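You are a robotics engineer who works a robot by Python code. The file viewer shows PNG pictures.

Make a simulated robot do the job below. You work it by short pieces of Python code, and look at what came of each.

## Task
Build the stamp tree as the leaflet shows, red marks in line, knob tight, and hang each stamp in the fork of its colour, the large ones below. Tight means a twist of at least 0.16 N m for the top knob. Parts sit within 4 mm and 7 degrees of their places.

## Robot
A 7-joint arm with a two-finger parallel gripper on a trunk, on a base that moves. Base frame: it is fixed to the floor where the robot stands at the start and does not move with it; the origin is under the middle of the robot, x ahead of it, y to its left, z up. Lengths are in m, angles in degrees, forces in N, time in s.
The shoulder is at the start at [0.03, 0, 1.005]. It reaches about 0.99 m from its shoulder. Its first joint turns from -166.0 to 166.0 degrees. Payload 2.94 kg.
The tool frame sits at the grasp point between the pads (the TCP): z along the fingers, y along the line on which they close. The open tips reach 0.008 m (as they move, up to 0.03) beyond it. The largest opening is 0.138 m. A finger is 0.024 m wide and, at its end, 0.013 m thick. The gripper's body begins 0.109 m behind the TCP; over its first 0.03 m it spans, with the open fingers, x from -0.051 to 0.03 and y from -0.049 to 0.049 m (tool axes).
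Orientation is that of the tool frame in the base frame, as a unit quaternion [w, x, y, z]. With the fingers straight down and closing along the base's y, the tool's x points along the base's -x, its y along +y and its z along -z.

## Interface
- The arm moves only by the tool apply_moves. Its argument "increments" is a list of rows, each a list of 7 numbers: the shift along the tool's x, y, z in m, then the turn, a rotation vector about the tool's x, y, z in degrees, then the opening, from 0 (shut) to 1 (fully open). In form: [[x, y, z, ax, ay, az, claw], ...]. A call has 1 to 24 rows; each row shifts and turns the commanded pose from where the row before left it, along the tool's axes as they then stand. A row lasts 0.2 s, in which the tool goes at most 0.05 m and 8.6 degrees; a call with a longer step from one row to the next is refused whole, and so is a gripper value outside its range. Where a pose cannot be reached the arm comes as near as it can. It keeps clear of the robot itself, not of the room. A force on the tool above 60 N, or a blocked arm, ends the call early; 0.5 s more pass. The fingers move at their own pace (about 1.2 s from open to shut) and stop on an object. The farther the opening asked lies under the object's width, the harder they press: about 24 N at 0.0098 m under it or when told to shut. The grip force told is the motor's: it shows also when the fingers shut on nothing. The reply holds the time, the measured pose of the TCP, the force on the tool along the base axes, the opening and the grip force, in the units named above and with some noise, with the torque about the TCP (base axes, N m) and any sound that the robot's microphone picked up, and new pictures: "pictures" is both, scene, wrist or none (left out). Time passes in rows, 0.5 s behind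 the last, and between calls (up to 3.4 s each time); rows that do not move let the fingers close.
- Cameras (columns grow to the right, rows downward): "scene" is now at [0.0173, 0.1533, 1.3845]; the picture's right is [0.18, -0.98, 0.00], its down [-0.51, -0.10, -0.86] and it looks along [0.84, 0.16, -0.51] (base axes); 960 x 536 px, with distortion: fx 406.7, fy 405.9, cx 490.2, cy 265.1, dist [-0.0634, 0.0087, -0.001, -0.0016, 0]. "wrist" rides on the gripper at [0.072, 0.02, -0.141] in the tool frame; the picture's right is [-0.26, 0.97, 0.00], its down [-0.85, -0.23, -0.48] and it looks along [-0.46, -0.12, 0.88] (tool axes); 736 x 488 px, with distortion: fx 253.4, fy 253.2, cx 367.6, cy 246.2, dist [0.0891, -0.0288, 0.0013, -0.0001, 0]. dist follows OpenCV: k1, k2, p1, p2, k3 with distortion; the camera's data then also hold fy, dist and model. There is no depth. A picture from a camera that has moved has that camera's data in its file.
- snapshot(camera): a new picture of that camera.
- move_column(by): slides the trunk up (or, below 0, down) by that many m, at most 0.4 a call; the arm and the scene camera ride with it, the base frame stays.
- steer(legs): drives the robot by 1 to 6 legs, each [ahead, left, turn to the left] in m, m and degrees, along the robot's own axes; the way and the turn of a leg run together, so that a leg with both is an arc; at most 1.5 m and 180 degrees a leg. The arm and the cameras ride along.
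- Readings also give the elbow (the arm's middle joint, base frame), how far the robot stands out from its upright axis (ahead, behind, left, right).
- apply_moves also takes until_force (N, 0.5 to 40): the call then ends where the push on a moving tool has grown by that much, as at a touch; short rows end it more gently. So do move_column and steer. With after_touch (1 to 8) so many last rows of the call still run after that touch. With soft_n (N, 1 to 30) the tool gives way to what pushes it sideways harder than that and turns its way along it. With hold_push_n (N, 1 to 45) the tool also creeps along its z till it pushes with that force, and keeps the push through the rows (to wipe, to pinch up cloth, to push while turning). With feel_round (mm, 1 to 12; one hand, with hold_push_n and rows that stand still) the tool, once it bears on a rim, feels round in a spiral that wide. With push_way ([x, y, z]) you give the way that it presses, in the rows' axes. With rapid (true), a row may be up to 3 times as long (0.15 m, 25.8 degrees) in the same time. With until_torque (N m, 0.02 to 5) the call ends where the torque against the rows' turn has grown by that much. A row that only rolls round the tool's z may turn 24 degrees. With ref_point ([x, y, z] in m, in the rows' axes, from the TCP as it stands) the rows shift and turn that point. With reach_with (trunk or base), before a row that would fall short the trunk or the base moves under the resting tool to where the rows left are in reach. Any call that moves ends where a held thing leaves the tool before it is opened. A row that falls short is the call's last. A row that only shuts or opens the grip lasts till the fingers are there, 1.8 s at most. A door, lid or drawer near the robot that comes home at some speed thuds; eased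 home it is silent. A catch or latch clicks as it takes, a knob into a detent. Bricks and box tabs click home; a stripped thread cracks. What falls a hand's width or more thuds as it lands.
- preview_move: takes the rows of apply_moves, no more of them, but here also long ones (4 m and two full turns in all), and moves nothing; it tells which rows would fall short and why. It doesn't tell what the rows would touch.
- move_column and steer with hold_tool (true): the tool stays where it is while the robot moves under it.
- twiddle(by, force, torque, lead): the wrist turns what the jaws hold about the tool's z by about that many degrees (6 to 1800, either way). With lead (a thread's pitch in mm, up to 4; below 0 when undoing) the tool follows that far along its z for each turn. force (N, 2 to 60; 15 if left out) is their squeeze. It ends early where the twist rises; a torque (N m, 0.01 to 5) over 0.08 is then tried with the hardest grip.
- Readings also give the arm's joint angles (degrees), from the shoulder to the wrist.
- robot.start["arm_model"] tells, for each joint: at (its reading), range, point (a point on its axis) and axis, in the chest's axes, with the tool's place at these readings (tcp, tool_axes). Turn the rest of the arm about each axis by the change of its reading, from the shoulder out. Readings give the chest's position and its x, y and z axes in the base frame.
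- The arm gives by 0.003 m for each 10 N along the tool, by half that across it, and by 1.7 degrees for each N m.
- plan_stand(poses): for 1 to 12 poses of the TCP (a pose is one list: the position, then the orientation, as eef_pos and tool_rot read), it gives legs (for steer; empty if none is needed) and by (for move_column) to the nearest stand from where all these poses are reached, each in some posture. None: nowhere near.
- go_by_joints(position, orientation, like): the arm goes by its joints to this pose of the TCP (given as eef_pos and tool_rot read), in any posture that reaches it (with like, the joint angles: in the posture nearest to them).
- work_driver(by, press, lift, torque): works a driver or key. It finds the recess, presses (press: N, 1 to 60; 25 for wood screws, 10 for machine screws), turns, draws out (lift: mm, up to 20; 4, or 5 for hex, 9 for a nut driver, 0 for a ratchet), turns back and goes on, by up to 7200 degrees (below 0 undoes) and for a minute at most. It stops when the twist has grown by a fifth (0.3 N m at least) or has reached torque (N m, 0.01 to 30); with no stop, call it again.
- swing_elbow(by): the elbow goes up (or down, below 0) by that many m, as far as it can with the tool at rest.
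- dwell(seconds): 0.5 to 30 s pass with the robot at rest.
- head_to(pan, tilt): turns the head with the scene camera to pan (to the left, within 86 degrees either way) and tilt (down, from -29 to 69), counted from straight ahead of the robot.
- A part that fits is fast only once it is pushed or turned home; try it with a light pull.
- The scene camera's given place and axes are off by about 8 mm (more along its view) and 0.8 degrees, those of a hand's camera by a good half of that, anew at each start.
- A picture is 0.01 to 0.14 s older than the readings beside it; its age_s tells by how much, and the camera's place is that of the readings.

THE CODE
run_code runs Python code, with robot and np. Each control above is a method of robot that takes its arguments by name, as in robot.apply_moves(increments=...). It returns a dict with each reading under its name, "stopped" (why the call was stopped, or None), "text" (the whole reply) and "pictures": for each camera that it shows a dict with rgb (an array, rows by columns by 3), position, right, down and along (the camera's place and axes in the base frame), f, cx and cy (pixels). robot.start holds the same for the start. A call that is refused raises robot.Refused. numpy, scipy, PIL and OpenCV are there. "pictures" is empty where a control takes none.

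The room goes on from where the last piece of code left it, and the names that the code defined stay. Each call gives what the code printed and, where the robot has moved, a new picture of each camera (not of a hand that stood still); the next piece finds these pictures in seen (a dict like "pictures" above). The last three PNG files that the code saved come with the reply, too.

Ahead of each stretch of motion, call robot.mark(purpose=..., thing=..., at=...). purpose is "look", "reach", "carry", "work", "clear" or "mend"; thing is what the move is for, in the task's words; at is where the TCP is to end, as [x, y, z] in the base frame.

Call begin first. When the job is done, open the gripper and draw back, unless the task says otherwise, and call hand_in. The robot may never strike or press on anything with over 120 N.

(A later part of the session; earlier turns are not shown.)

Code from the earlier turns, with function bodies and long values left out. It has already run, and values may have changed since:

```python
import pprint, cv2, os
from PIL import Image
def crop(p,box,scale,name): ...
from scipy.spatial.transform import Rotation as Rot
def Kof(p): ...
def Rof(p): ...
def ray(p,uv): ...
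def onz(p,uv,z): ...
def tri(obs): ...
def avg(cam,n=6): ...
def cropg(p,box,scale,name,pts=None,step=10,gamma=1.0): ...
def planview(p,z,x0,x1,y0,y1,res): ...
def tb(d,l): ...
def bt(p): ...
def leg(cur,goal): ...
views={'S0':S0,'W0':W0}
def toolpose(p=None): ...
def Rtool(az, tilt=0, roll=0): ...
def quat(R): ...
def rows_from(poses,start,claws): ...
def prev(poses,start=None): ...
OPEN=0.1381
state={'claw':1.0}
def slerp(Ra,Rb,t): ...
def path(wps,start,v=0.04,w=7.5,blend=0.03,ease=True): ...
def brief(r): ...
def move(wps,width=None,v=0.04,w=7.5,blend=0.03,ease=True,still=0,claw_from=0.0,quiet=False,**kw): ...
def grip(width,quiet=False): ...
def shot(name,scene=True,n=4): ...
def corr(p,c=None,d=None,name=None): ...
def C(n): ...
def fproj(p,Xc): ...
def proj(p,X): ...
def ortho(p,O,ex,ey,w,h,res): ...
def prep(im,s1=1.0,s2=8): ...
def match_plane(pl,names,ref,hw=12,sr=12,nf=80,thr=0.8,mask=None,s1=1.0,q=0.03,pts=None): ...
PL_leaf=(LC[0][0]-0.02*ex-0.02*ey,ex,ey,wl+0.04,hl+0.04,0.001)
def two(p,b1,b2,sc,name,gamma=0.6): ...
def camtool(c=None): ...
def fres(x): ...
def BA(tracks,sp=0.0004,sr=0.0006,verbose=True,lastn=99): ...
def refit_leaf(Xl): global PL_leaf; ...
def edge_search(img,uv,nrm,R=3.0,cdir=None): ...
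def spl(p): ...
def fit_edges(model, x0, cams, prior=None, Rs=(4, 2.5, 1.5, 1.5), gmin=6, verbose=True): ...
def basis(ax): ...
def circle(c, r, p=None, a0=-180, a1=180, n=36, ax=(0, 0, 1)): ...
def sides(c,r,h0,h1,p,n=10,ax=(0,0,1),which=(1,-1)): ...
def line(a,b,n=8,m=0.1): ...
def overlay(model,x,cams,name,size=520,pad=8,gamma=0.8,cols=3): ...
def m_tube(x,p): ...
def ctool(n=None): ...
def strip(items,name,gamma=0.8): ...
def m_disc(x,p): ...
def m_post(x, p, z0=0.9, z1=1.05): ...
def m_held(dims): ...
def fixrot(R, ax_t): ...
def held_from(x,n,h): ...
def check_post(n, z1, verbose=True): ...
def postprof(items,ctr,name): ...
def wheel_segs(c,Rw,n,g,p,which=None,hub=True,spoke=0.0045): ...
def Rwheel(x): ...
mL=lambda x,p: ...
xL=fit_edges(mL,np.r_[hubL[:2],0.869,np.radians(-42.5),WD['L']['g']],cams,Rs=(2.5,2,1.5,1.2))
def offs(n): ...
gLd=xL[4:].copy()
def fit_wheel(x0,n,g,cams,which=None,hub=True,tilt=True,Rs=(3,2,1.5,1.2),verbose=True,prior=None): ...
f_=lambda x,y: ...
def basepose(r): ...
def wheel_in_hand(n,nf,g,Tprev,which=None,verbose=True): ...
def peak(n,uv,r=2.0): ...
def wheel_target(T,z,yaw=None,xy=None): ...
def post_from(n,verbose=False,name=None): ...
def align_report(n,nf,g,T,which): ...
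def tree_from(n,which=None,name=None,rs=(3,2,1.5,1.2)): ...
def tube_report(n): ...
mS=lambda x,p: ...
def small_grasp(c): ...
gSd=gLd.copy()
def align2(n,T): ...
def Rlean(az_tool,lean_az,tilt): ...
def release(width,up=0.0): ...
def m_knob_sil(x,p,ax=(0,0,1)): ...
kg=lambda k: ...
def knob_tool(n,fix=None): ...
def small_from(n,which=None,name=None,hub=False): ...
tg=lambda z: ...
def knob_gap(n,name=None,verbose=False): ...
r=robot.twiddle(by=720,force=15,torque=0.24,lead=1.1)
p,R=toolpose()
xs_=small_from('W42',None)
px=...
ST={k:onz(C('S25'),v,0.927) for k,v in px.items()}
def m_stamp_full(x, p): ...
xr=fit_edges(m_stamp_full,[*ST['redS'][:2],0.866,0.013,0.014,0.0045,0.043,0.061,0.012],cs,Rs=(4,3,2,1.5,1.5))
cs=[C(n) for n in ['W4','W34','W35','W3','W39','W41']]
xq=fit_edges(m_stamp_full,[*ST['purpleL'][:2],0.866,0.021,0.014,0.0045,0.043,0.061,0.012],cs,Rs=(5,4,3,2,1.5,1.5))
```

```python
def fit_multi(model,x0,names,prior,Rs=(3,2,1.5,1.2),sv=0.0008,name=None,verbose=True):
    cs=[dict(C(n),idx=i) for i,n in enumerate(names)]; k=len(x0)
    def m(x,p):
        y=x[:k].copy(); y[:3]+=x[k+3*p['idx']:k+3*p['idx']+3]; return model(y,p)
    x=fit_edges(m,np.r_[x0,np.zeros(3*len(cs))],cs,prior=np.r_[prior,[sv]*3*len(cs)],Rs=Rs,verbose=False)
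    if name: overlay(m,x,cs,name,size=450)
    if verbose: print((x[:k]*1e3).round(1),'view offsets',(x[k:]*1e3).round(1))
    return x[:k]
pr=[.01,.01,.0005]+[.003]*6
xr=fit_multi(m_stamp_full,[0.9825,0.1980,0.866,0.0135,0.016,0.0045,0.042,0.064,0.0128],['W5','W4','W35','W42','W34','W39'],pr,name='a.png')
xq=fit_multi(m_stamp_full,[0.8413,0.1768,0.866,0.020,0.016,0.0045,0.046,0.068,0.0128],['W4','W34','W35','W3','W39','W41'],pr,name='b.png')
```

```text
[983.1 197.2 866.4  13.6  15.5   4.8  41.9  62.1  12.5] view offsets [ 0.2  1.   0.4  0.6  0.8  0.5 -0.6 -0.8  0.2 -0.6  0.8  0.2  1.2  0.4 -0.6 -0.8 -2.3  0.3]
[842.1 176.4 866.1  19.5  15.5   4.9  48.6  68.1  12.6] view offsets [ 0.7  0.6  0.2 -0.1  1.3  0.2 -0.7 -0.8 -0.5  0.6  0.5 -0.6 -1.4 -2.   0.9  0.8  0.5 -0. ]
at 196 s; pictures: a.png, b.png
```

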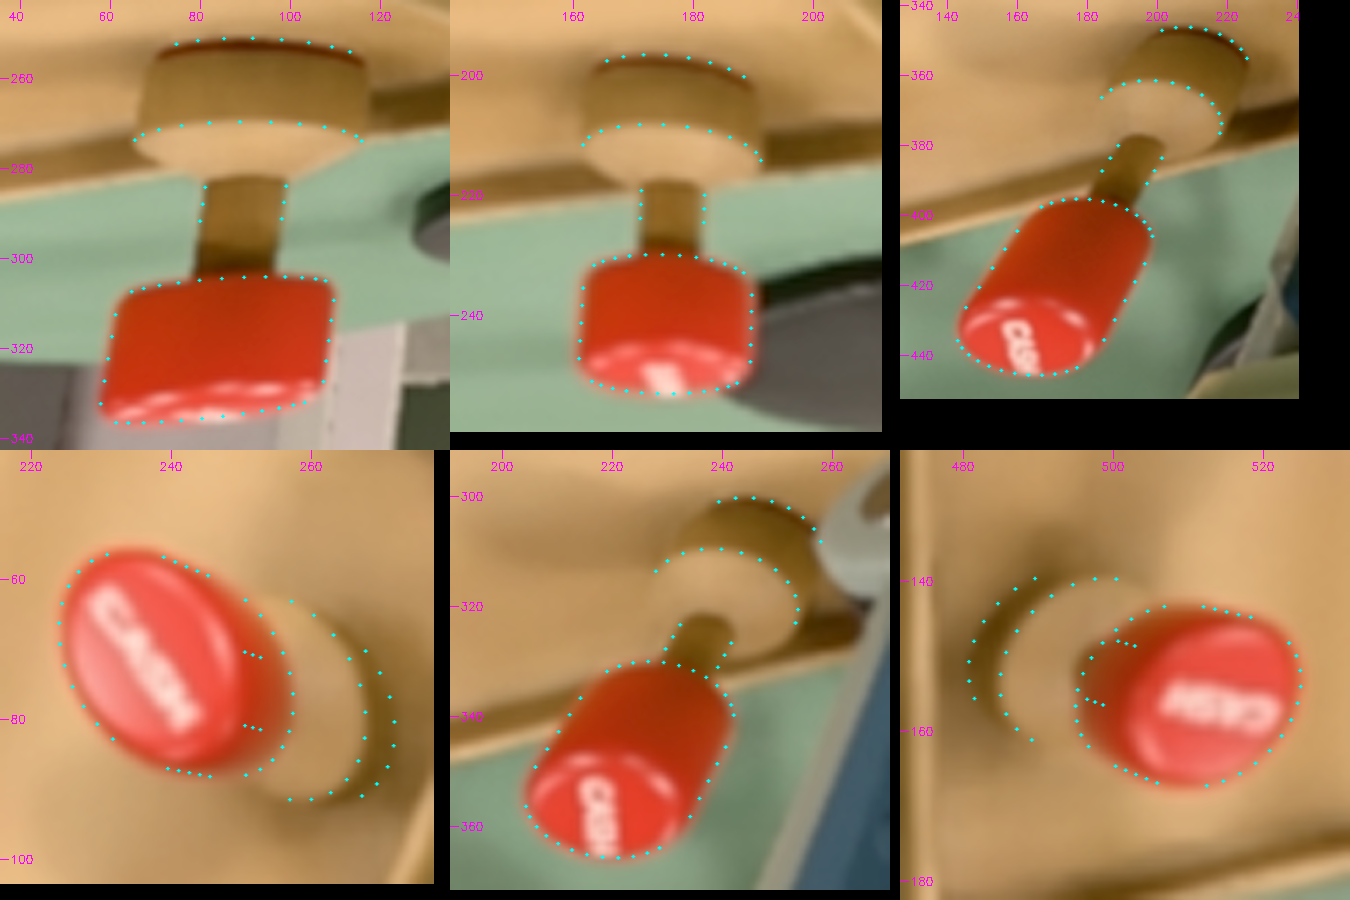

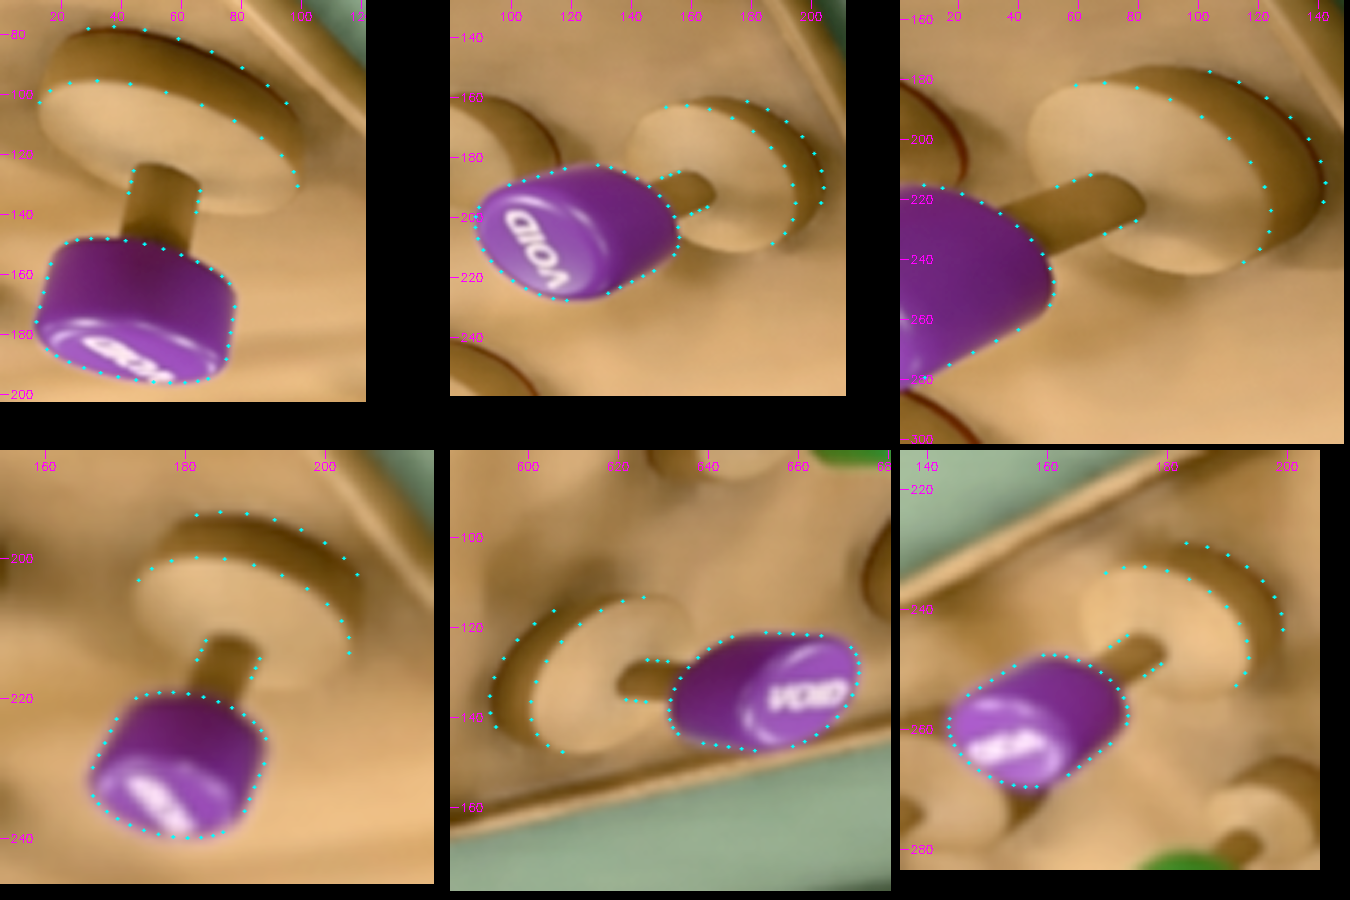

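```python
SD={'L':dict(rf=0.0197,hf=0.0155,h0=0.0483,h1=0.0681),'S':dict(rf=0.0136,hf=0.0155,h0=0.0420,h1=0.0621)}; RH=0.0126; ZTR=0.8662; Z=np.array([0,0,1.])
def stamp_segs(c,ax,sz,p,foot=True):
    # c: middle of the head's underside
    d=SD[sz]; ax=np.array(ax,float)/np.linalg.norm(ax); hh=d['h1']-d['h0']; c=np.array(c,float)
    out=[circle(c+0.0003*ax,RH-0.0003,p,-80,80,16,ax=ax),sides(c,RH,0.003,hh-0.003,p,3,ax=ax),circle(c+(hh-0.0008)*ax,RH-0.0004,p,100,260,16,ax=ax)]
    if foot: out.append(circle(c-(d['h0']-d['hf'])*ax,d['rf'],p,-85,85,16,ax=ax))
    return out
for k in ST:
    sz=k[-1]; x0=onz(C('S25'),px[k],ZTR+SD[sz]['h1']); x0[2]=ZTR+SD[sz]['h0']
    x=fit_edges(lambda x,p:stamp_segs(x,Z,sz,p),x0,[C(n) for n in ['S25','S7','W17','W41'] if not(n=='S7' and k in('greenL','blueL'))],prior=[.005,.005,.0003],Rs=(2.5,2,1.5),verbose=False)
    ST[k]=x; print(k,x,((x-x0)*1e3).round(1))
TREE={'c':np.array([1.1510,0.2222]),'zL':0.9445,'yawL':np.radians(198.5),'yawS':np.radians(198.4)}
FK={'redL':0,'orangeL':1,'yellowL':2,'greenL':3,'tealL':4,'blueL':5,'purpleL':6,'pinkL':7,'whiteS':0,'blueS':1,'yellowS':2,'blackS':3,'redS':4,'greenS':5}
RHANG={'L':0.0918,'S':0.0658}
def falpha(k,T=None): T=T or TREE; return T['yawL']+np.radians(22.5+45*FK[k]) if k[-1]=='L' else T['yawS']+np.radians(30+60*FK[k])
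def fz(k,T=None): T=T or TREE; return T['zL']+(0 if k[-1]=='L' else 0.105)
def fpoint(k,r,dz=0,da=0,T=None):
    T=T or TREE; a=falpha(k,T)+np.radians(da); return np.r_[T['c']+r*np.array([np.cos(a),np.sin(a)]),fz(k,T)+dz]
hung={}; 
def stamp_cyls(c,sz):
    d=SD[sz]; return [(c[:2],RH,c[2],c[2]+d['h1']-d['h0']),(c[:2],0.0048,c[2]-d['h0'],c[2]),(c[:2],d['rf'],c[2]-d['h0'],c[2]-d['h0']+0.017)]
def world_cyls(skip=None):
    c=TREE['c']; out=[(c,0.07,0.86,0.875),(c,0.0158,0.87,1.094),(c,0.018,0.94,0.961),(c,0.018,1.045,1.066)]
    for k in ST:
        if k!=skip: out+=stamp_cyls(hung.get(k,ST[k]),k[-1])
    return out
def gboxes(op):
    h=op/2; B=[]
    for s_ in (1,-1):
        def bx(xw,y0,y1,z0,z1): B.append((np.array([-xw,min(s_*y0,s_*y1),z0]),np.array([xw,max(s_*y0,s_*y1),z1])))
        bx(.012,h,h+.013,.0,.030);bx(.016,h+.002,h+.021,-.008,.010);bx(.012,h,h+.016,-.032,0);bx(.017,h+.002,h+.023,-.045,-.024)
        for t in np.linspace(0,1,5)[:-1]:
            y0=h+.002+(0.027-h)*t; y1=h+.002+(0.027-h)*(t+.25); bx(.013,min(y0,y1),max(y0,y1)+.019,-.040-.07*(t+.25),-.040-.07*t)
    B+=[(np.array([-.051,-.049,-.19]),np.array([.03,.049,-.109])),(np.array([-.05,-.05,-.33]),np.array([.05,.05,-.19])),(np.array([.052,-.005,-.185]),np.array([.112,.052,-.128]))]
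    return B
def gmask(op):
    ct=camtool(); m=np.zeros((488,736),np.uint8)
    for lo,hi in gboxes(op)[:-3]:
        P_=np.array([[a,b,c] for a in(lo[0],hi[0]) for b in(lo[1],hi[1]) for c in(lo[2],hi[2])]); cv2.fillConvexPoly(m,cv2.convexHull(np.clip(proj(ct,P_),-500,1500).astype(np.int32)),1)
    cv2.fillPoly(m,[np.array([(80,488),(200,445),(300,420),(470,402),(610,408),(660,430),(700,488)])],1)
    return m
def fork_pts(skipfork=None):
    out=[]
    for k in FK:
        if k==skipfork: continue
        g=gLd if k[-1]=='L' else gSd; a=falpha(k); e=np.array([np.cos(a),np.sin(a),0]); f=np.array([-e[1],e[0],0]); c=np.r_[TREE['c'],fz(k)-0.002]
        out+=[c+r*e+t*f for r in np.linspace(g[0],g[2],10) for t in(-g[3],g[3])]+[c+r*e for r in np.linspace(0.018,g[1],12)]
    return np.array(out)
def obst_pts(skip=None):
    out=[fork_pts()]
    for c,r,z0,z1 in world_cyls(skip):
        a=np.linspace(0,2*np.pi,max(10,int(r*900)),endpoint=False)
        for z in np.linspace(z0,z1,max(2,int((z1-z0)/0.008)+1)): out.append(np.c_[c[0]+r*np.cos(a),c[1]+r*np.sin(a),np.full(len(a),z)])
    O,ex,ey,w,h,res=PL_leaf; out.append(np.array([O+a*ex+b*ey for a in np.linspace(.02,w-.02,30) for b in np.linspace(.02,h-.02,25)]))
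    return np.concatenate(out)
def clearance(wps,op,skip=None,held=None,start=None,blend=0.03):
    ps=path(wps,start or toolpose(),v=0.008,w=3,blend=blend,ease=False); O=obst_pts(skip); B=gboxes(op); best=[(9,None),(9,None)]
    for i,(p,R) in enumerate(ps):
        q=(O-p)@R
        for lo,hi in B:
            d=np.linalg.norm(np.maximum(np.maximum(lo-q,q-hi),0),axis=1); j=d.argmin()
            if d[j]<best[0][0]: best[0]=(round(d[j],4),round(i/len(ps),2),O[j].round(3),q[j].round(3))
        if held is not None:
            for c,r,z0,z1 in stamp_cyls(p+R@held[0],held[1]):
                d=np.hypot(np.maximum(np.linalg.norm(O[:,:2]-c,axis=1)-r,0),np.maximum(np.maximum(z0-O[:,2],O[:,2]-z1),0)); j=d.argmin()
                if d[j]<best[1][0]: best[1]=(round(d[j],4),round(i/len(ps),2),O[j].round(3))
    return best
im=views['W37']['rgb'].copy(); cv2.drawContours(im,cv2.findContours(gmask(0.032),cv2.RETR_LIST,cv2.CHAIN_APPROX_NONE)[0],-1,(255,0,255),1); cropg(im,(180,180,560,488),3,'a.png',step=1000)
O,ex,ey,w,h,res=PL_leaf
Image.fromarray(np.hstack([ortho(C(n),O+0.27*ex+0.23*ey,ex,ey,0.13,0.11,0.0002)[0] for n in ['W12','W35']])).save('b.png')
```

```text
tealL [0.695  0.1248 0.9141] [-1.9  5.2 -0.4]
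yellowL [0.7563 0.1461 0.9143] [-0.8  3.5 -0.2]
purpleL [0.8425 0.1767 0.9142] [ 1.1  3.7 -0.3]
greenS [0.8344 0.1172 0.9081] [ 0.8  3.9 -0.1]
redS [0.9838 0.1972 0.9082] [ 1.5  3.5 -0. ]
redL [0.9106 0.0706 0.9144] [ 0.9  1.  -0.1]
pinkL [0.7518 0.05   0.9142] [-1.3  1.9 -0.3]
greenL [0.6445 0.0118 0.9136] [-2.4  1.  -0.9]
blueL [ 0.6771 -0.0452  0.9135] [-3.8  3.  -1. ]
yellowS [ 0.7713 -0.0873  0.9076] [-1.2  0.6 -0.6]
orangeL [ 0.8619 -0.0563  0.9137] [-2.1  1.6 -0.8]
whiteS [0.9502 0.0143 0.9091] [-1.1  1.2  0.9]
blackS [1.0104 0.0553 0.9088] [0.3 2.1 0.6]
blueS [ 1.0369 -0.0273  0.9078] [ 0.6  1.7 -0.4]
at 196 s; pictures: a.png, b.png
```

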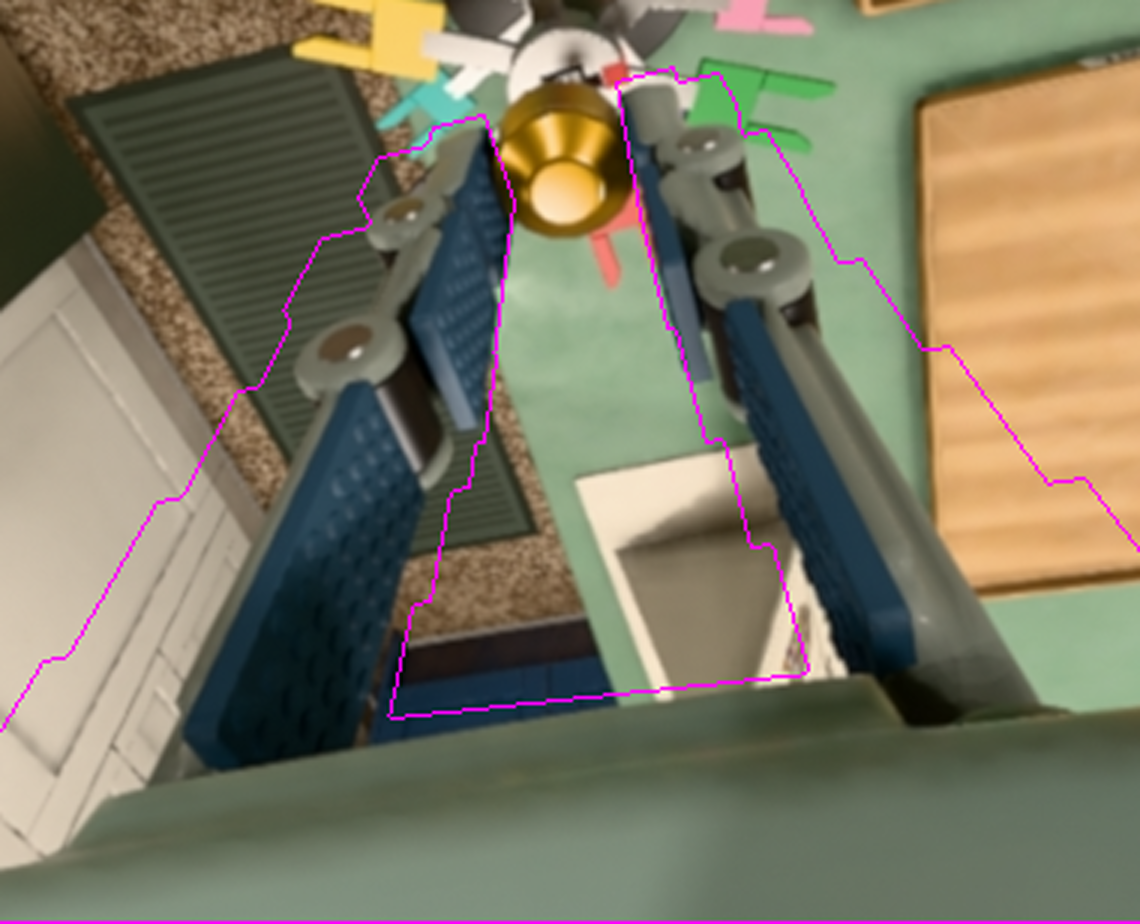

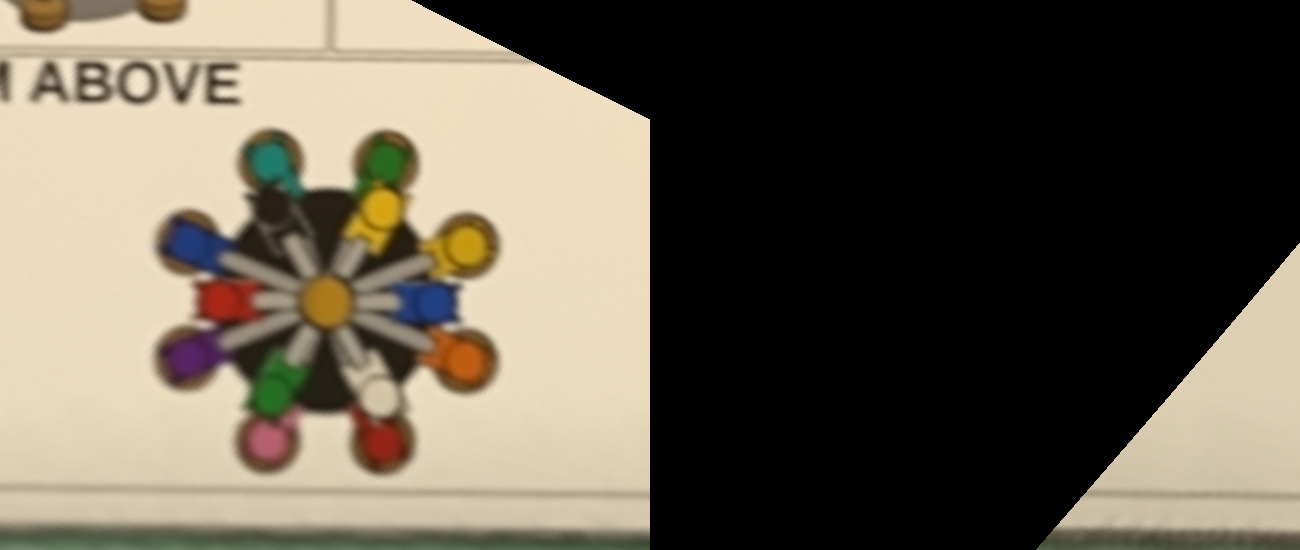

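```python
RHANG={'L':0.0935,'S':0.0674}; GZ=0.0225; GH=0.0125; WO=0.040; WG=0.0205
def visible(P_,p,cyls,mask,upper=True):
    o=p['position']; D=o-P_; vis=np.ones(len(P_),bool)
    for c,r,z0,z1 in cyls:
        ta=np.clip((z0-P_[:,2])/D[:,2],0.0,1); tb_=np.clip((z1-P_[:,2])/D[:,2],0.0,1)
        t=np.clip(((c-P_[:,:2])*D[:,:2]).sum(1)/np.maximum((D[:,:2]**2).sum(1),1e-12),ta,tb_)
        vis&=~((np.linalg.norm(P_[:,:2]+t[:,None]*D[:,:2]-c,axis=1)<r+0.002)&(tb_>0.003))
    zs=fz('redS'); t=(zs-P_[:,2])/D[:,2]; Q=P_[:,:2]+t[:,None]*D[:,:2]-TREE['c']
    if upper:
        for k in FK:
            if k[-1]=='S':
                a=falpha(k); rr=Q@[np.cos(a),np.sin(a)]; tt=np.abs(Q@[-np.sin(a),np.cos(a)])
                vis&=~((t>0.05)&(t<1)&(rr>0)&(((rr<0.085)&(rr>0.037)&(tt<0.015))|((rr<0.04)&(tt<0.007))))
    uv=proj(p,P_); Xc=(P_-o)@Rof(p); ins=(uv[:,0]>4)&(uv[:,0]<731)&(uv[:,1]>4)&(uv[:,1]<483)&(np.hypot(Xc[:,0],Xc[:,1])<1.6*Xc[:,2])
    if mask is not None: ins[ins]&=mask[uv[ins,1].astype(int),uv[ins,0].astype(int)]==0
    return vis&ins
def tree_fit(n,tier,op,extra=[],skip=None,name=None):
    p=C(n); g=gLd if tier=='L' else gSd; nf=8 if tier=='L' else 6; z=fz('red'+tier); yaw=TREE['yaw'+tier]
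    def full(x):
        sg=wheel_segs(x[:3],Rwheel([0,0,0,x[3],0,0]),nf,g,p,hub=False); Ps=[s_[0] for s_ in sg]; Ts=[s_[1] for s_ in sg]
        return np.concatenate(Ps),np.concatenate(Ts)
    x0=np.r_[TREE['c'],z,yaw]; P0,T0=full(x0); v=visible(P0,p,world_cyls(skip)+extra,gmask(op))
    R0=Rwheel([0,0,0,yaw,0,0]); L=(P0[v]-x0[:3])@R0; LT=T0[v]@R0
    def m(x,p):
        Rz=Rot.from_euler('z',x[3]).as_matrix(); return [(x[:3]+L@Rz.T,LT@Rz.T)]
    x=fit_edges(m,x0,[p],prior=[.002,.002,.001,.004],Rs=(3.5,2.5,1.5,1.2),verbose=False)
    if name: overlay(m,x,[p],name,size=800,pad=25)
    T=dict(TREE); T['c']=x[:2]; T['zL']=x[2]-(0 if tier=='L' else 0.105); T['yaw'+tier]=x[3]
    print('   tree seen: d mm',((x[:3]-x0[:3])*1e3).round(1),'dyaw %.2f'%np.degrees(x[3]-yaw),'pts',v.sum())
    return T
def stamp_fit(n,k,c0,op,free_tilt=False,sz_=0.0007,name=None,foot=True,ax0=Z):
    p=C(n); mask=gmask(op-0.002); sg=stamp_segs(c0,ax0,k[-1],p,foot); P0=np.concatenate([s_[0] for s_ in sg]); uv=np.clip(proj(p,P0),0,[735,487]).astype(int); v=mask[uv[:,1],uv[:,0]]==0
    def m(x,p):
        sg=stamp_segs(x[:3],[x[3],x[4],1],k[-1],p,foot); return [(np.concatenate([s_[0] for s_ in sg])[v],np.concatenate([s_[1] for s_ in sg])[v])]
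    x=fit_edges(m,np.r_[c0,ax0[0]/ax0[2],ax0[1]/ax0[2]],[p],prior=[.003,.003,sz_]+[0.03 if free_tilt else 1e-5]*2,Rs=(4,2.5,1.5,1.2),verbose=False)
    if name: overlay(m,x,[p],name,size=500,pad=14)
    return x
def gpose(c,R): return np.array(c)+[0,0,GH]-GZ*R[:,2],R
cnt=[42]
def snap(scene=False):
    cnt[0]+=1; shot(str(cnt[0]),scene=scene,n=3); return 'W%d'%cnt[0]
NAME=lambda k:('large ' if k[-1]=='L' else 'small ')+k[:-1]+' stamp'
k='purpleL'; Rp=Rtool(-25,6); p,R=toolpose()
g=gpose(ST[k],Rp); wps=[(p+[0,0,0.05],R),(np.array([1.03,0.20,1.15]),Rp),(g[0]+[0.02,0,0.10],Rp),(g[0]+[0,0,0.04],Rp)]
print(clearance(wps,0.047),prev(wps+[g]))
def hpose(k,R,held,r,dz,da=0,T=None): return fpoint(k,r,dz,da,T)-R@held,R
held=Rp.T@(ST[k]-g[0]); Rh=Rtool(np.degrees(falpha(k))+180,6)
w2=[(g[0]+[0,0,0.09],Rp),hpose(k,Rh,held,0.150,0.05,5),hpose(k,Rh,held,0.142,0.008),hpose(k,Rh,held,0.119,0.007)]
print(clearance(w2,0.024,k,(held,'L'),g,0.02),prev(wps+[g]+w2))
print(clearance([hpose(k,Rh,held,0.0935,0.001)],0.040,k,None,w2[-1]))
```

```text
[(np.float64(0.0076), 0.0, array([1.141, 0.21 , 1.094]), array([-0.   , -0.016,  0.012])), (9, None)] every row is in reach
[(np.float64(0.015), 0.98, array([1.089, 0.312, 0.942]), array([-0.009,  0.012,  0.045])), (np.float64(0.0096), 0.98, array([1.071, 0.296, 0.942]))] every row is in reach
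[(np.float64(0.0099), 0.75, array([1.114, 0.296, 1.048]), array([-0.022,  0.021, -0.065])), (9, None)]
at 196 s; pictures: scene, wrist
```

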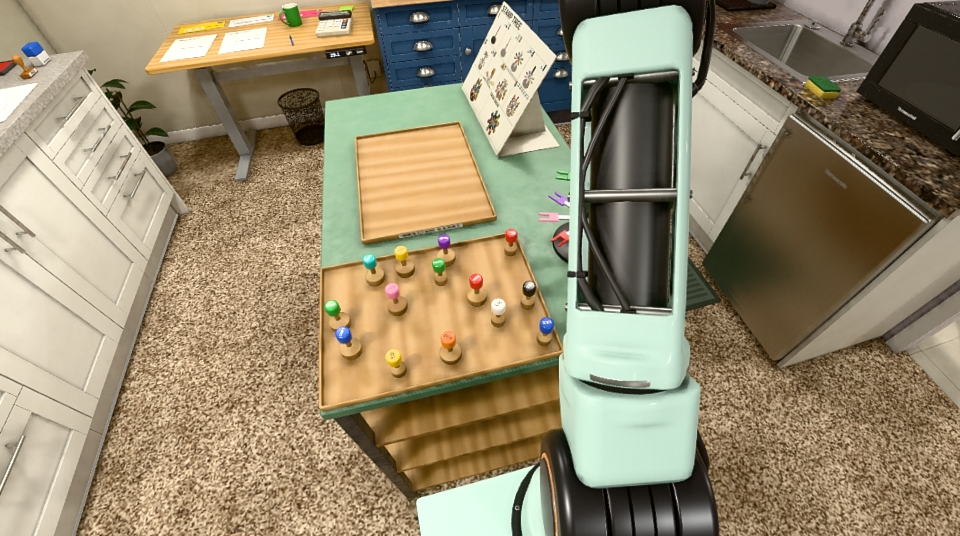

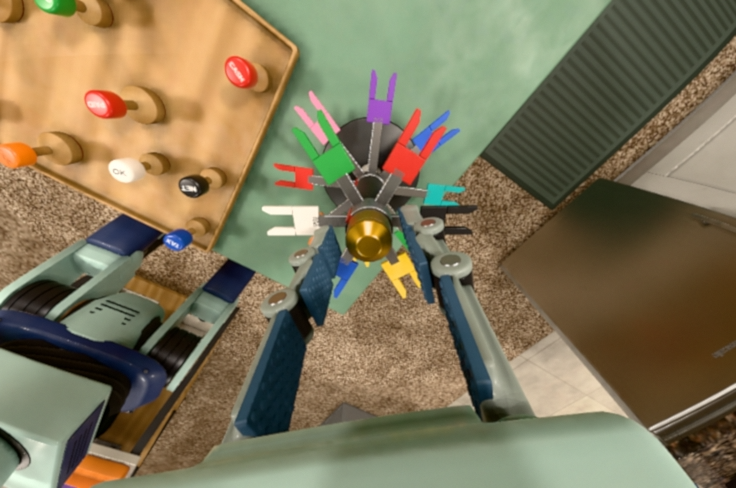

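```python
H={}
def pick(k,Rp,via,claw_from=0.0,dry=False):
    g=gpose(ST[k],Rp); wps=list(via)+[(g[0]+[0,0,0.04],Rp)]
    cl=clearance(wps,WO); pv=prev(wps+[g]); print(k,'reach: clear',cl[0],pv)
    if dry or cl[0][0]<0.005 or 'every row is in reach' not in pv: return False
    robot.mark(purpose='reach',thing=NAME(k),at=[float(v) for v in g[0]])
    r=move(wps,width=WO,claw_from=claw_from,w=8,quiet=True)
    if r['stopped']: print(brief(r)); return False
    n=snap(); x=stamp_fit(n,k,ST[k],WO,name='a.png'); print('   stamp seen d mm',((x[:3]-ST[k])*1e3).round(1),'hand err',((toolpose()[0]-wps[-1][0])*1e3).round(1))
    if np.linalg.norm(x[:3]-ST[k])>0.006: return False
    st=toolpose(); g=gpose(x[:3],Rp); ps=path([(g[0]+[0,0,0.02],Rp),g],st,v=0.018,blend=0.005)
    rows=rows_from(ps,st,[WO/OPEN]*len(ps))+[[0.]*6+[WO/OPEN],[0.]*6+[WG/OPEN],[0.]*6+[WG/OPEN]]
    state['claw']=WG/OPEN; r=robot.apply_moves(increments=rows); print('   grip',r['stopped'],r['opening'],r['grasp_force'],r['ft_force'],r['joint angles'])
    n=snap(); p,R=ctool(n); x=stamp_fit(n,k,np.r_[(p+GZ*R[:,2])[:2],ST[k][2]],r['opening'],True,name='b.png')
    ax=np.array([x[3],x[4],1]);ax/=np.linalg.norm(ax); H['c']=R.T@(x[:3]-p); H['ax']=R.T@ax; H['op']=r['opening']
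    print('   in hand mm',(H['c']*1e3).round(1),'tilt deg',np.degrees(x[3:]).round(1))
    return (not r['stopped']) and 0.021<r['opening']<0.028 and r['grasp_force']>3
k='purpleL'; p,R=toolpose()
robot.mark(purpose='clear',thing='knob',at=list(p+[0,0,0.05]))
ok=pick(k,Rp,[(p+[0,0,0.06],R),(np.array([1.03,0.20,1.15]),Rp),(g[0]+[0.02,0,0.10],Rp)],claw_from=0.3); print(ok)
```

```text
purpleL reach: clear (np.float64(0.0041), 0.0, array([1.141, 0.21 , 1.094]), array([-0.   , -0.016,  0.012])) every row is in reach
False
at 196 s; pictures: scene, wrist
```

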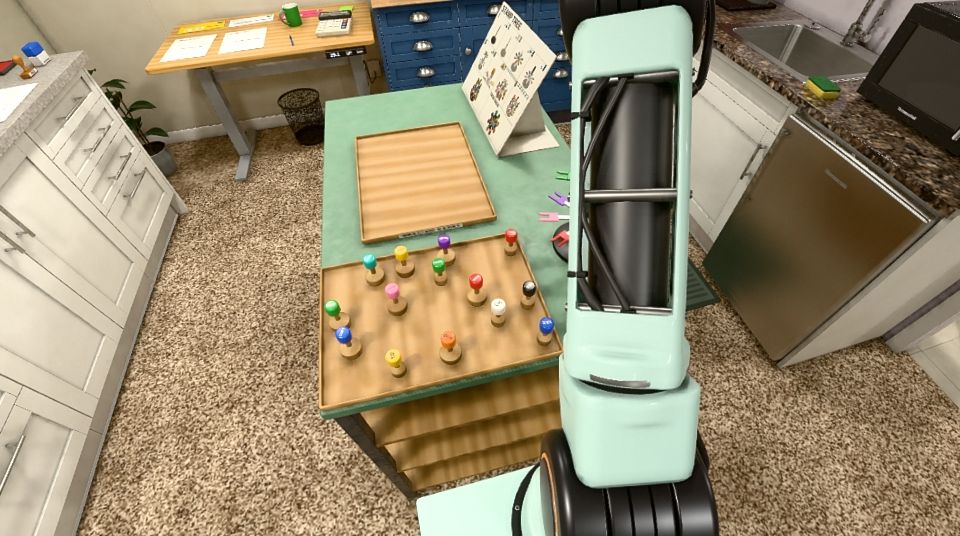

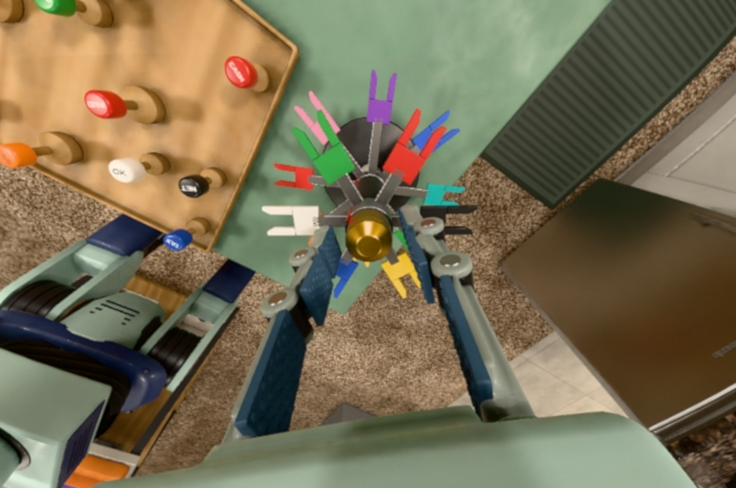

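```python
def pick(k,Rp,via,claw_from=0.0,dry=False,minc=0.004):
    g=gpose(ST[k],Rp); wps=list(via)+[(g[0]+[0,0,0.04],Rp)]
    cl=clearance(wps,max(WO,state['claw']*OPEN)); pv=prev(wps+[g]); print(k,'reach: clear',cl[0],pv)
    if dry or cl[0][0]<minc or 'every row is in reach' not in pv: return False
    robot.mark(purpose='reach',thing=NAME(k),at=[float(v) for v in g[0]])
    r=move(wps,width=WO,claw_from=claw_from,w=8,quiet=True)
    if r['stopped']: print(brief(r)); return False
    n=snap(); x=stamp_fit(n,k,ST[k],WO,name='a.png'); print('   stamp seen d mm',((x[:3]-ST[k])*1e3).round(1),'hand err',((toolpose()[0]-wps[-1][0])*1e3).round(1))
    if np.linalg.norm(x[:3]-ST[k])>0.006: return False
    st=toolpose(); g=gpose(x[:3],Rp); ps=path([(g[0]+[0,0,0.02],Rp),g],st,v=0.018,blend=0.005)
    rows=rows_from(ps,st,[WO/OPEN]*len(ps))+[[0.]*6+[WO/OPEN],[0.]*6+[WG/OPEN],[0.]*6+[WG/OPEN]]
    state['claw']=WG/OPEN; r=robot.apply_moves(increments=rows); print('   grip',r['stopped'],r['opening'],r['grasp_force'],r['ft_force'],r['joint angles'])
    n=snap(); p,R=ctool(n); x=stamp_fit(n,k,np.r_[(p+GZ*R[:,2])[:2],ST[k][2]],r['opening'],True,name='b.png')
    ax=np.array([x[3],x[4],1]);ax/=np.linalg.norm(ax); H['c']=R.T@(x[:3]-p); H['ax']=R.T@ax; H['op']=r['opening']
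    print('   in hand mm',(H['c']*1e3).round(1),'tilt deg',np.degrees(x[3:]).round(1))
    return (not r['stopped']) and 0.021<r['opening']<0.028 and r['grasp_force']>3
ok=pick(k,Rp,[(p+[0,0,0.06],R),(np.array([1.03,0.20,1.15]),Rp),(g[0]+[0.02,0,0.10],Rp)],claw_from=0.3); print(ok)
```

```text
purpleL reach: clear (np.float64(0.0078), 0.02, array([1.141, 0.21 , 1.094]), array([-0.   , -0.016,  0.02 ])) every row is in reach
   stamp seen d mm [ 0.1  0.7 -0.2] hand err [ 1.3 -2.4 -0.7]
   grip None 0.0257 10.5 [0.8, 0.4, 0.0] [-19.7, 50.2, -19.8, 81.4, 13.4, 55.2, 126.9]
   in hand mm [ 2.4 -0.6 36.1] tilt deg [0.8 0.7]
True
at 201 s; pictures: scene, wrist, a.png, b.png
```

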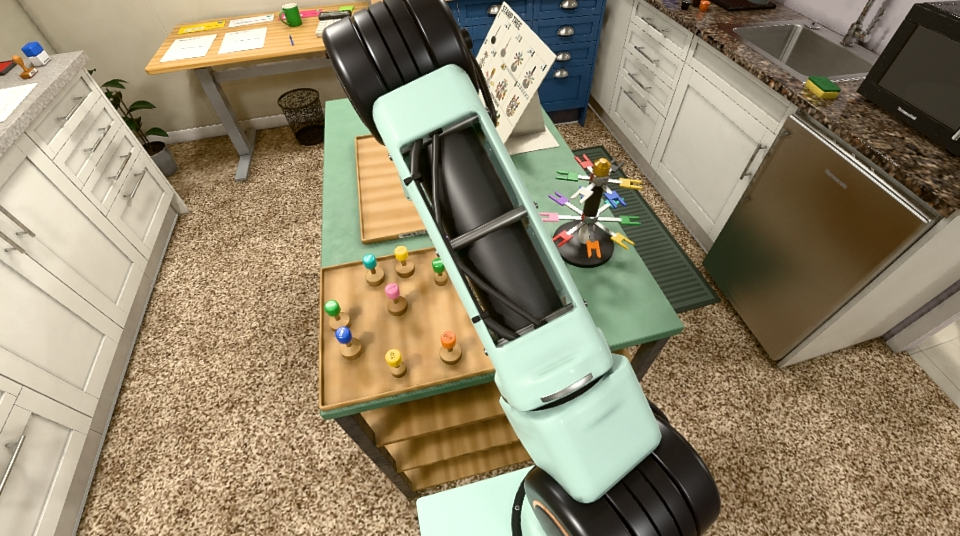

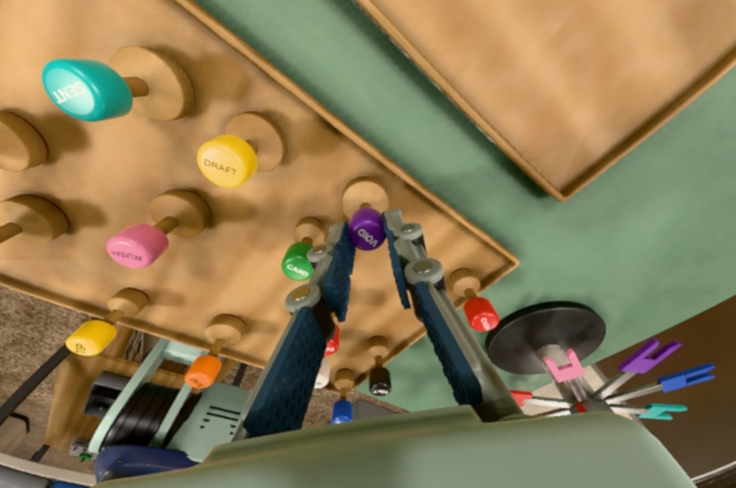

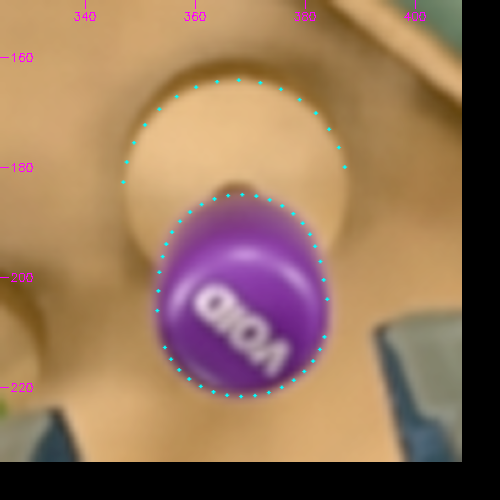

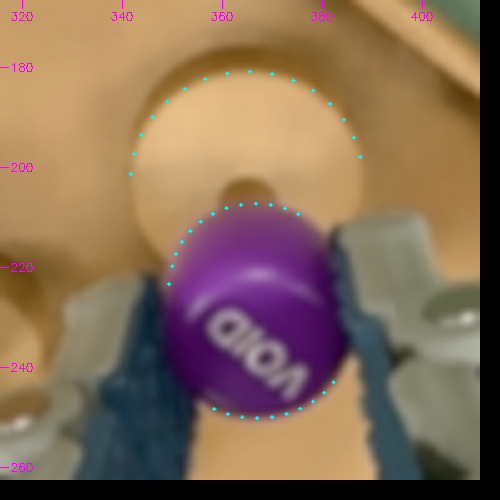

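```python
RM={'L':0.119,'S':0.093}
def carry(k,Rh,via,dry=False,lift=0.09,blend=0.025):
    p,R=toolpose(); held=H['c']
    wps=([(p+[0,0,lift],R)] if lift else [])+[v if isinstance(v[1],np.ndarray) else hpose(k,Rh,held,*v) for v in via]+[hpose(k,Rh,held,RM[k[-1]],0.007)]
    cl=clearance(wps,0.025,k,(held,k[-1]),blend=blend); pv=prev(wps); print(k,'carry: clear hand',cl[0],'stamp',cl[1],pv)
    if dry or cl[0][0]<0.008 or cl[1][0]<0.006 or 'every row is in reach' not in pv: return False
    robot.mark(purpose='carry',thing=NAME(k),at=[float(v) for v in hpose(k,Rh,held,RHANG[k[-1]],0)[0]])
    r=move(wps,w=8,blend=blend,quiet=True); print('   ',r['stopped'],r['ft_force'],r['opening'],r['joint angles'],'hand err',((toolpose()[0]-wps[-1][0])*1e3).round(1))
    return not r['stopped']
def where(k,name='a.png'):
    n=snap(); p,R=ctool(n); c0=p+R@H['c']
    T=tree_fit(n,k[-1],H['op'],stamp_cyls(c0,k[-1]),k,name)
    x=stamp_fit(n,k,c0,H['op'],True,0.0005,'b.png',ax0=R@H['ax'])
    a=falpha(k,T); e=np.array([np.cos(a),np.sin(a),0]); f=np.array([-e[1],e[0],0]); o=fpoint(k,0,T=T)
    q=lambda c:np.array([(c-o)@e,(c-o)@f,(c-o)[2]])
    print('   stamp r,t,dz mm: seen',(q(x[:3])*1e3).round(1),'by grip',(q(c0)*1e3).round(1),'tilt',np.degrees(x[3:]).round(1))
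    c=(x[:3]+c0)/2 if np.linalg.norm(x[:3]-c0)<0.0015 else x[:3]
    return T,c,q(c),p,R
k='purpleL'; Rh=Rtool(np.degrees(falpha(k))+180,6)
if carry(k,Rh,[(0.165,0.055,10),(0.145,0.008,0)]): T,c,q,p,R=where(k)
```

```text
purpleL carry: clear hand (np.float64(0.0162), 0.98, array([1.071, 0.296, 0.942]), array([-0.007, -0.012,  0.046])) stamp (np.float64(0.0096), 0.98, array([1.071, 0.296, 0.942])) every row is in reach
    None [0.2, 0.3, -0.3] 0.0257 [8.1, 67.9, -24.7, 39.3, 18.8, 80.0, 130.2] hand err [-2.1  1.4  0. ]
   tree seen: d mm [-0.3  1.9  1.9] dyaw -0.02 pts 64
   stamp r,t,dz mm: seen [119.6   1.6   4.7] by grip [119.6   1.8   5.1] tilt [1.6 1.2]
at 203 s; pictures: scene, wrist, a.png, b.png
```

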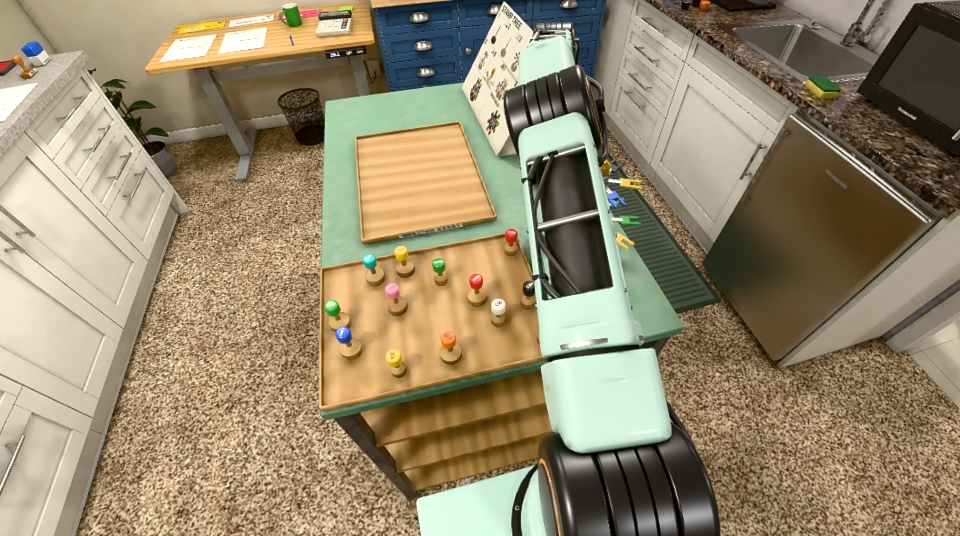

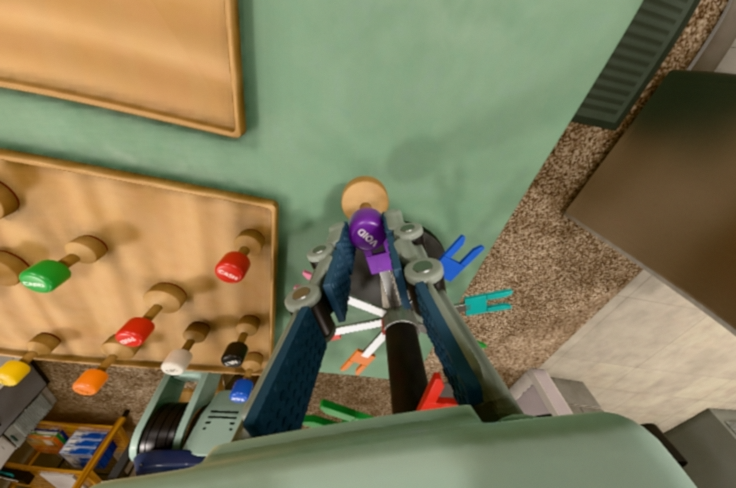

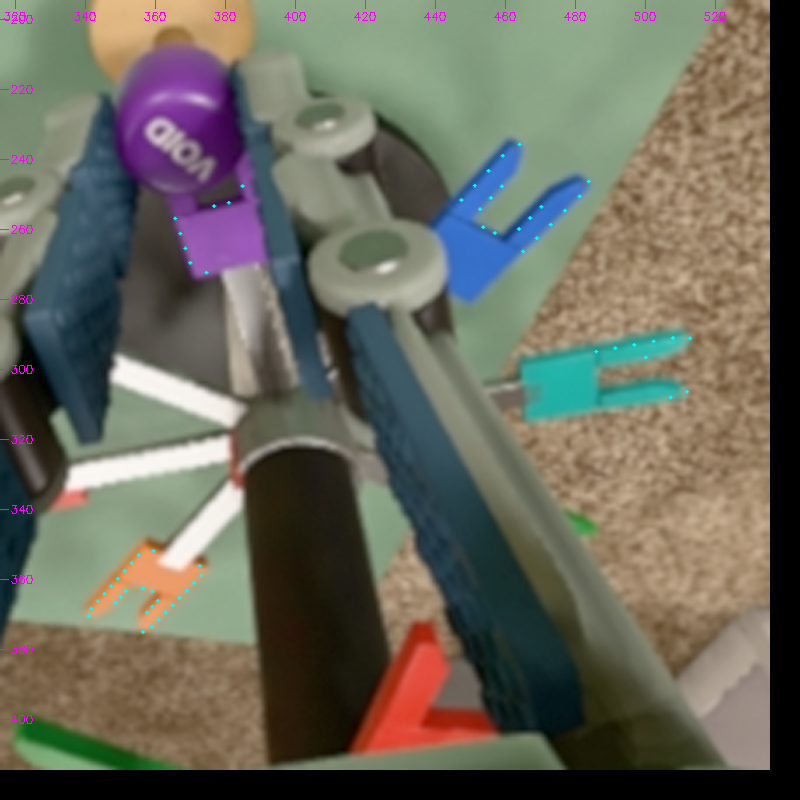

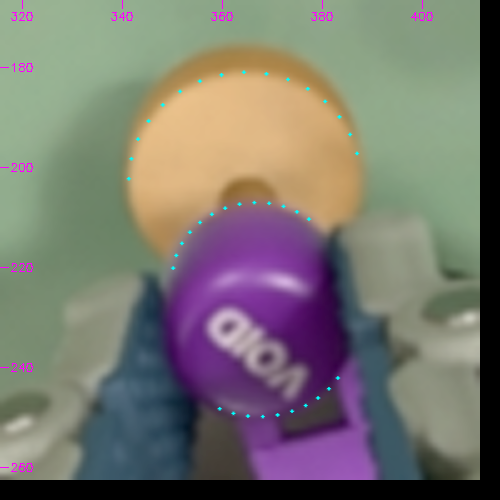

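```python
def wheel_segs2(c,Rw,n,g,slope=0.0,spoke=0.0045,which=None):
    r1,r2,r3,hw,sw,rh,hh=g; out=[]
    for k in (range(n) if which is None else which):
        a=2*np.pi*(k+0.5)/n; e=Rw@[np.cos(a),np.sin(a),0]; f=Rw@[-np.sin(a),np.cos(a),0]
        Q=lambda r,t:c+r*e+t*f+Rw[:,2]*slope*max(0,r-r2)
        for s_ in (1,-1):
            out+=[line(Q(r1,s_*hw),Q(r2,s_*hw),6),line(Q(r2,s_*hw),Q(r3,s_*hw),5),line(Q(r2,s_*sw),Q(r3-0.007,s_*sw),4,0.2),line(Q(r1,s_*(spoke+0.001)),Q(r1,s_*hw),2,0.35),line(Q(r3,s_*(hw-0.0025)),Q(r3,s_*hw),1,0.5),line(Q(0.022,s_*spoke),Q(r1,s_*spoke),5)]
        out.append(line(Q(r2,-sw),Q(r2,sw),4,0.25))
    return out
mm=lambda x,p:wheel_segs2(x[:3],Rwheel([0,0,0,x[3],0,0]),8,np.r_[x[6:11],gLd[5:]],x[4],x[5])
xx=fit_multi(mm,np.r_[xL[:4],0,0.0045,gLd[:5]],['W13','W12','W4','W5','W3'],[.002,.002,.002,.01,.2,.001]+[.001]*5,Rs=(2.5,2,1.5,1.2),name='c.png')
M25=np.zeros((488,736),np.uint8)
for poly in ([(346,221),(356,253),(350,278),(345,320),(333,326),(300,432),(245,445),(232,440),(286,305),(283,293),(298,280),(308,262),(306,250),(326,238),(329,227)],[(382,212),(400,209),(404,223),(422,226),(424,238),(428,258),(443,266),(444,295),(522,417),(478,408),(412,308),(403,308),(392,270),(386,235)],[(80,488),(200,445),(300,424),(470,404),(610,410),(660,432),(700,488)]): cv2.fillPoly(M25,[np.array(poly)],1)
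M25=cv2.dilate(M25,np.ones((5,5),np.uint8))
im=views['W%d'%cnt[0]]['rgb'].copy(); cv2.drawContours(im,cv2.findContours(M25,cv2.RETR_LIST,cv2.CHAIN_APPROX_NONE)[0],-1,(255,0,255),1); cropg(im,(200,170,560,460),3,'a.png',step=1000)
```

```text
[ 725.4  571.6  870.2 -722.2    6.9    4.8   66.1   85.9  108.7   11.8    5.9] view offsets [-0.1 -0.5 -0.5  0.   0.2  0.4 -0.2 -0.3  0.3  0.2  0.1 -0.2  0.1  0.4 -0. ]
at 203 s; pictures: c.png, a.png
```

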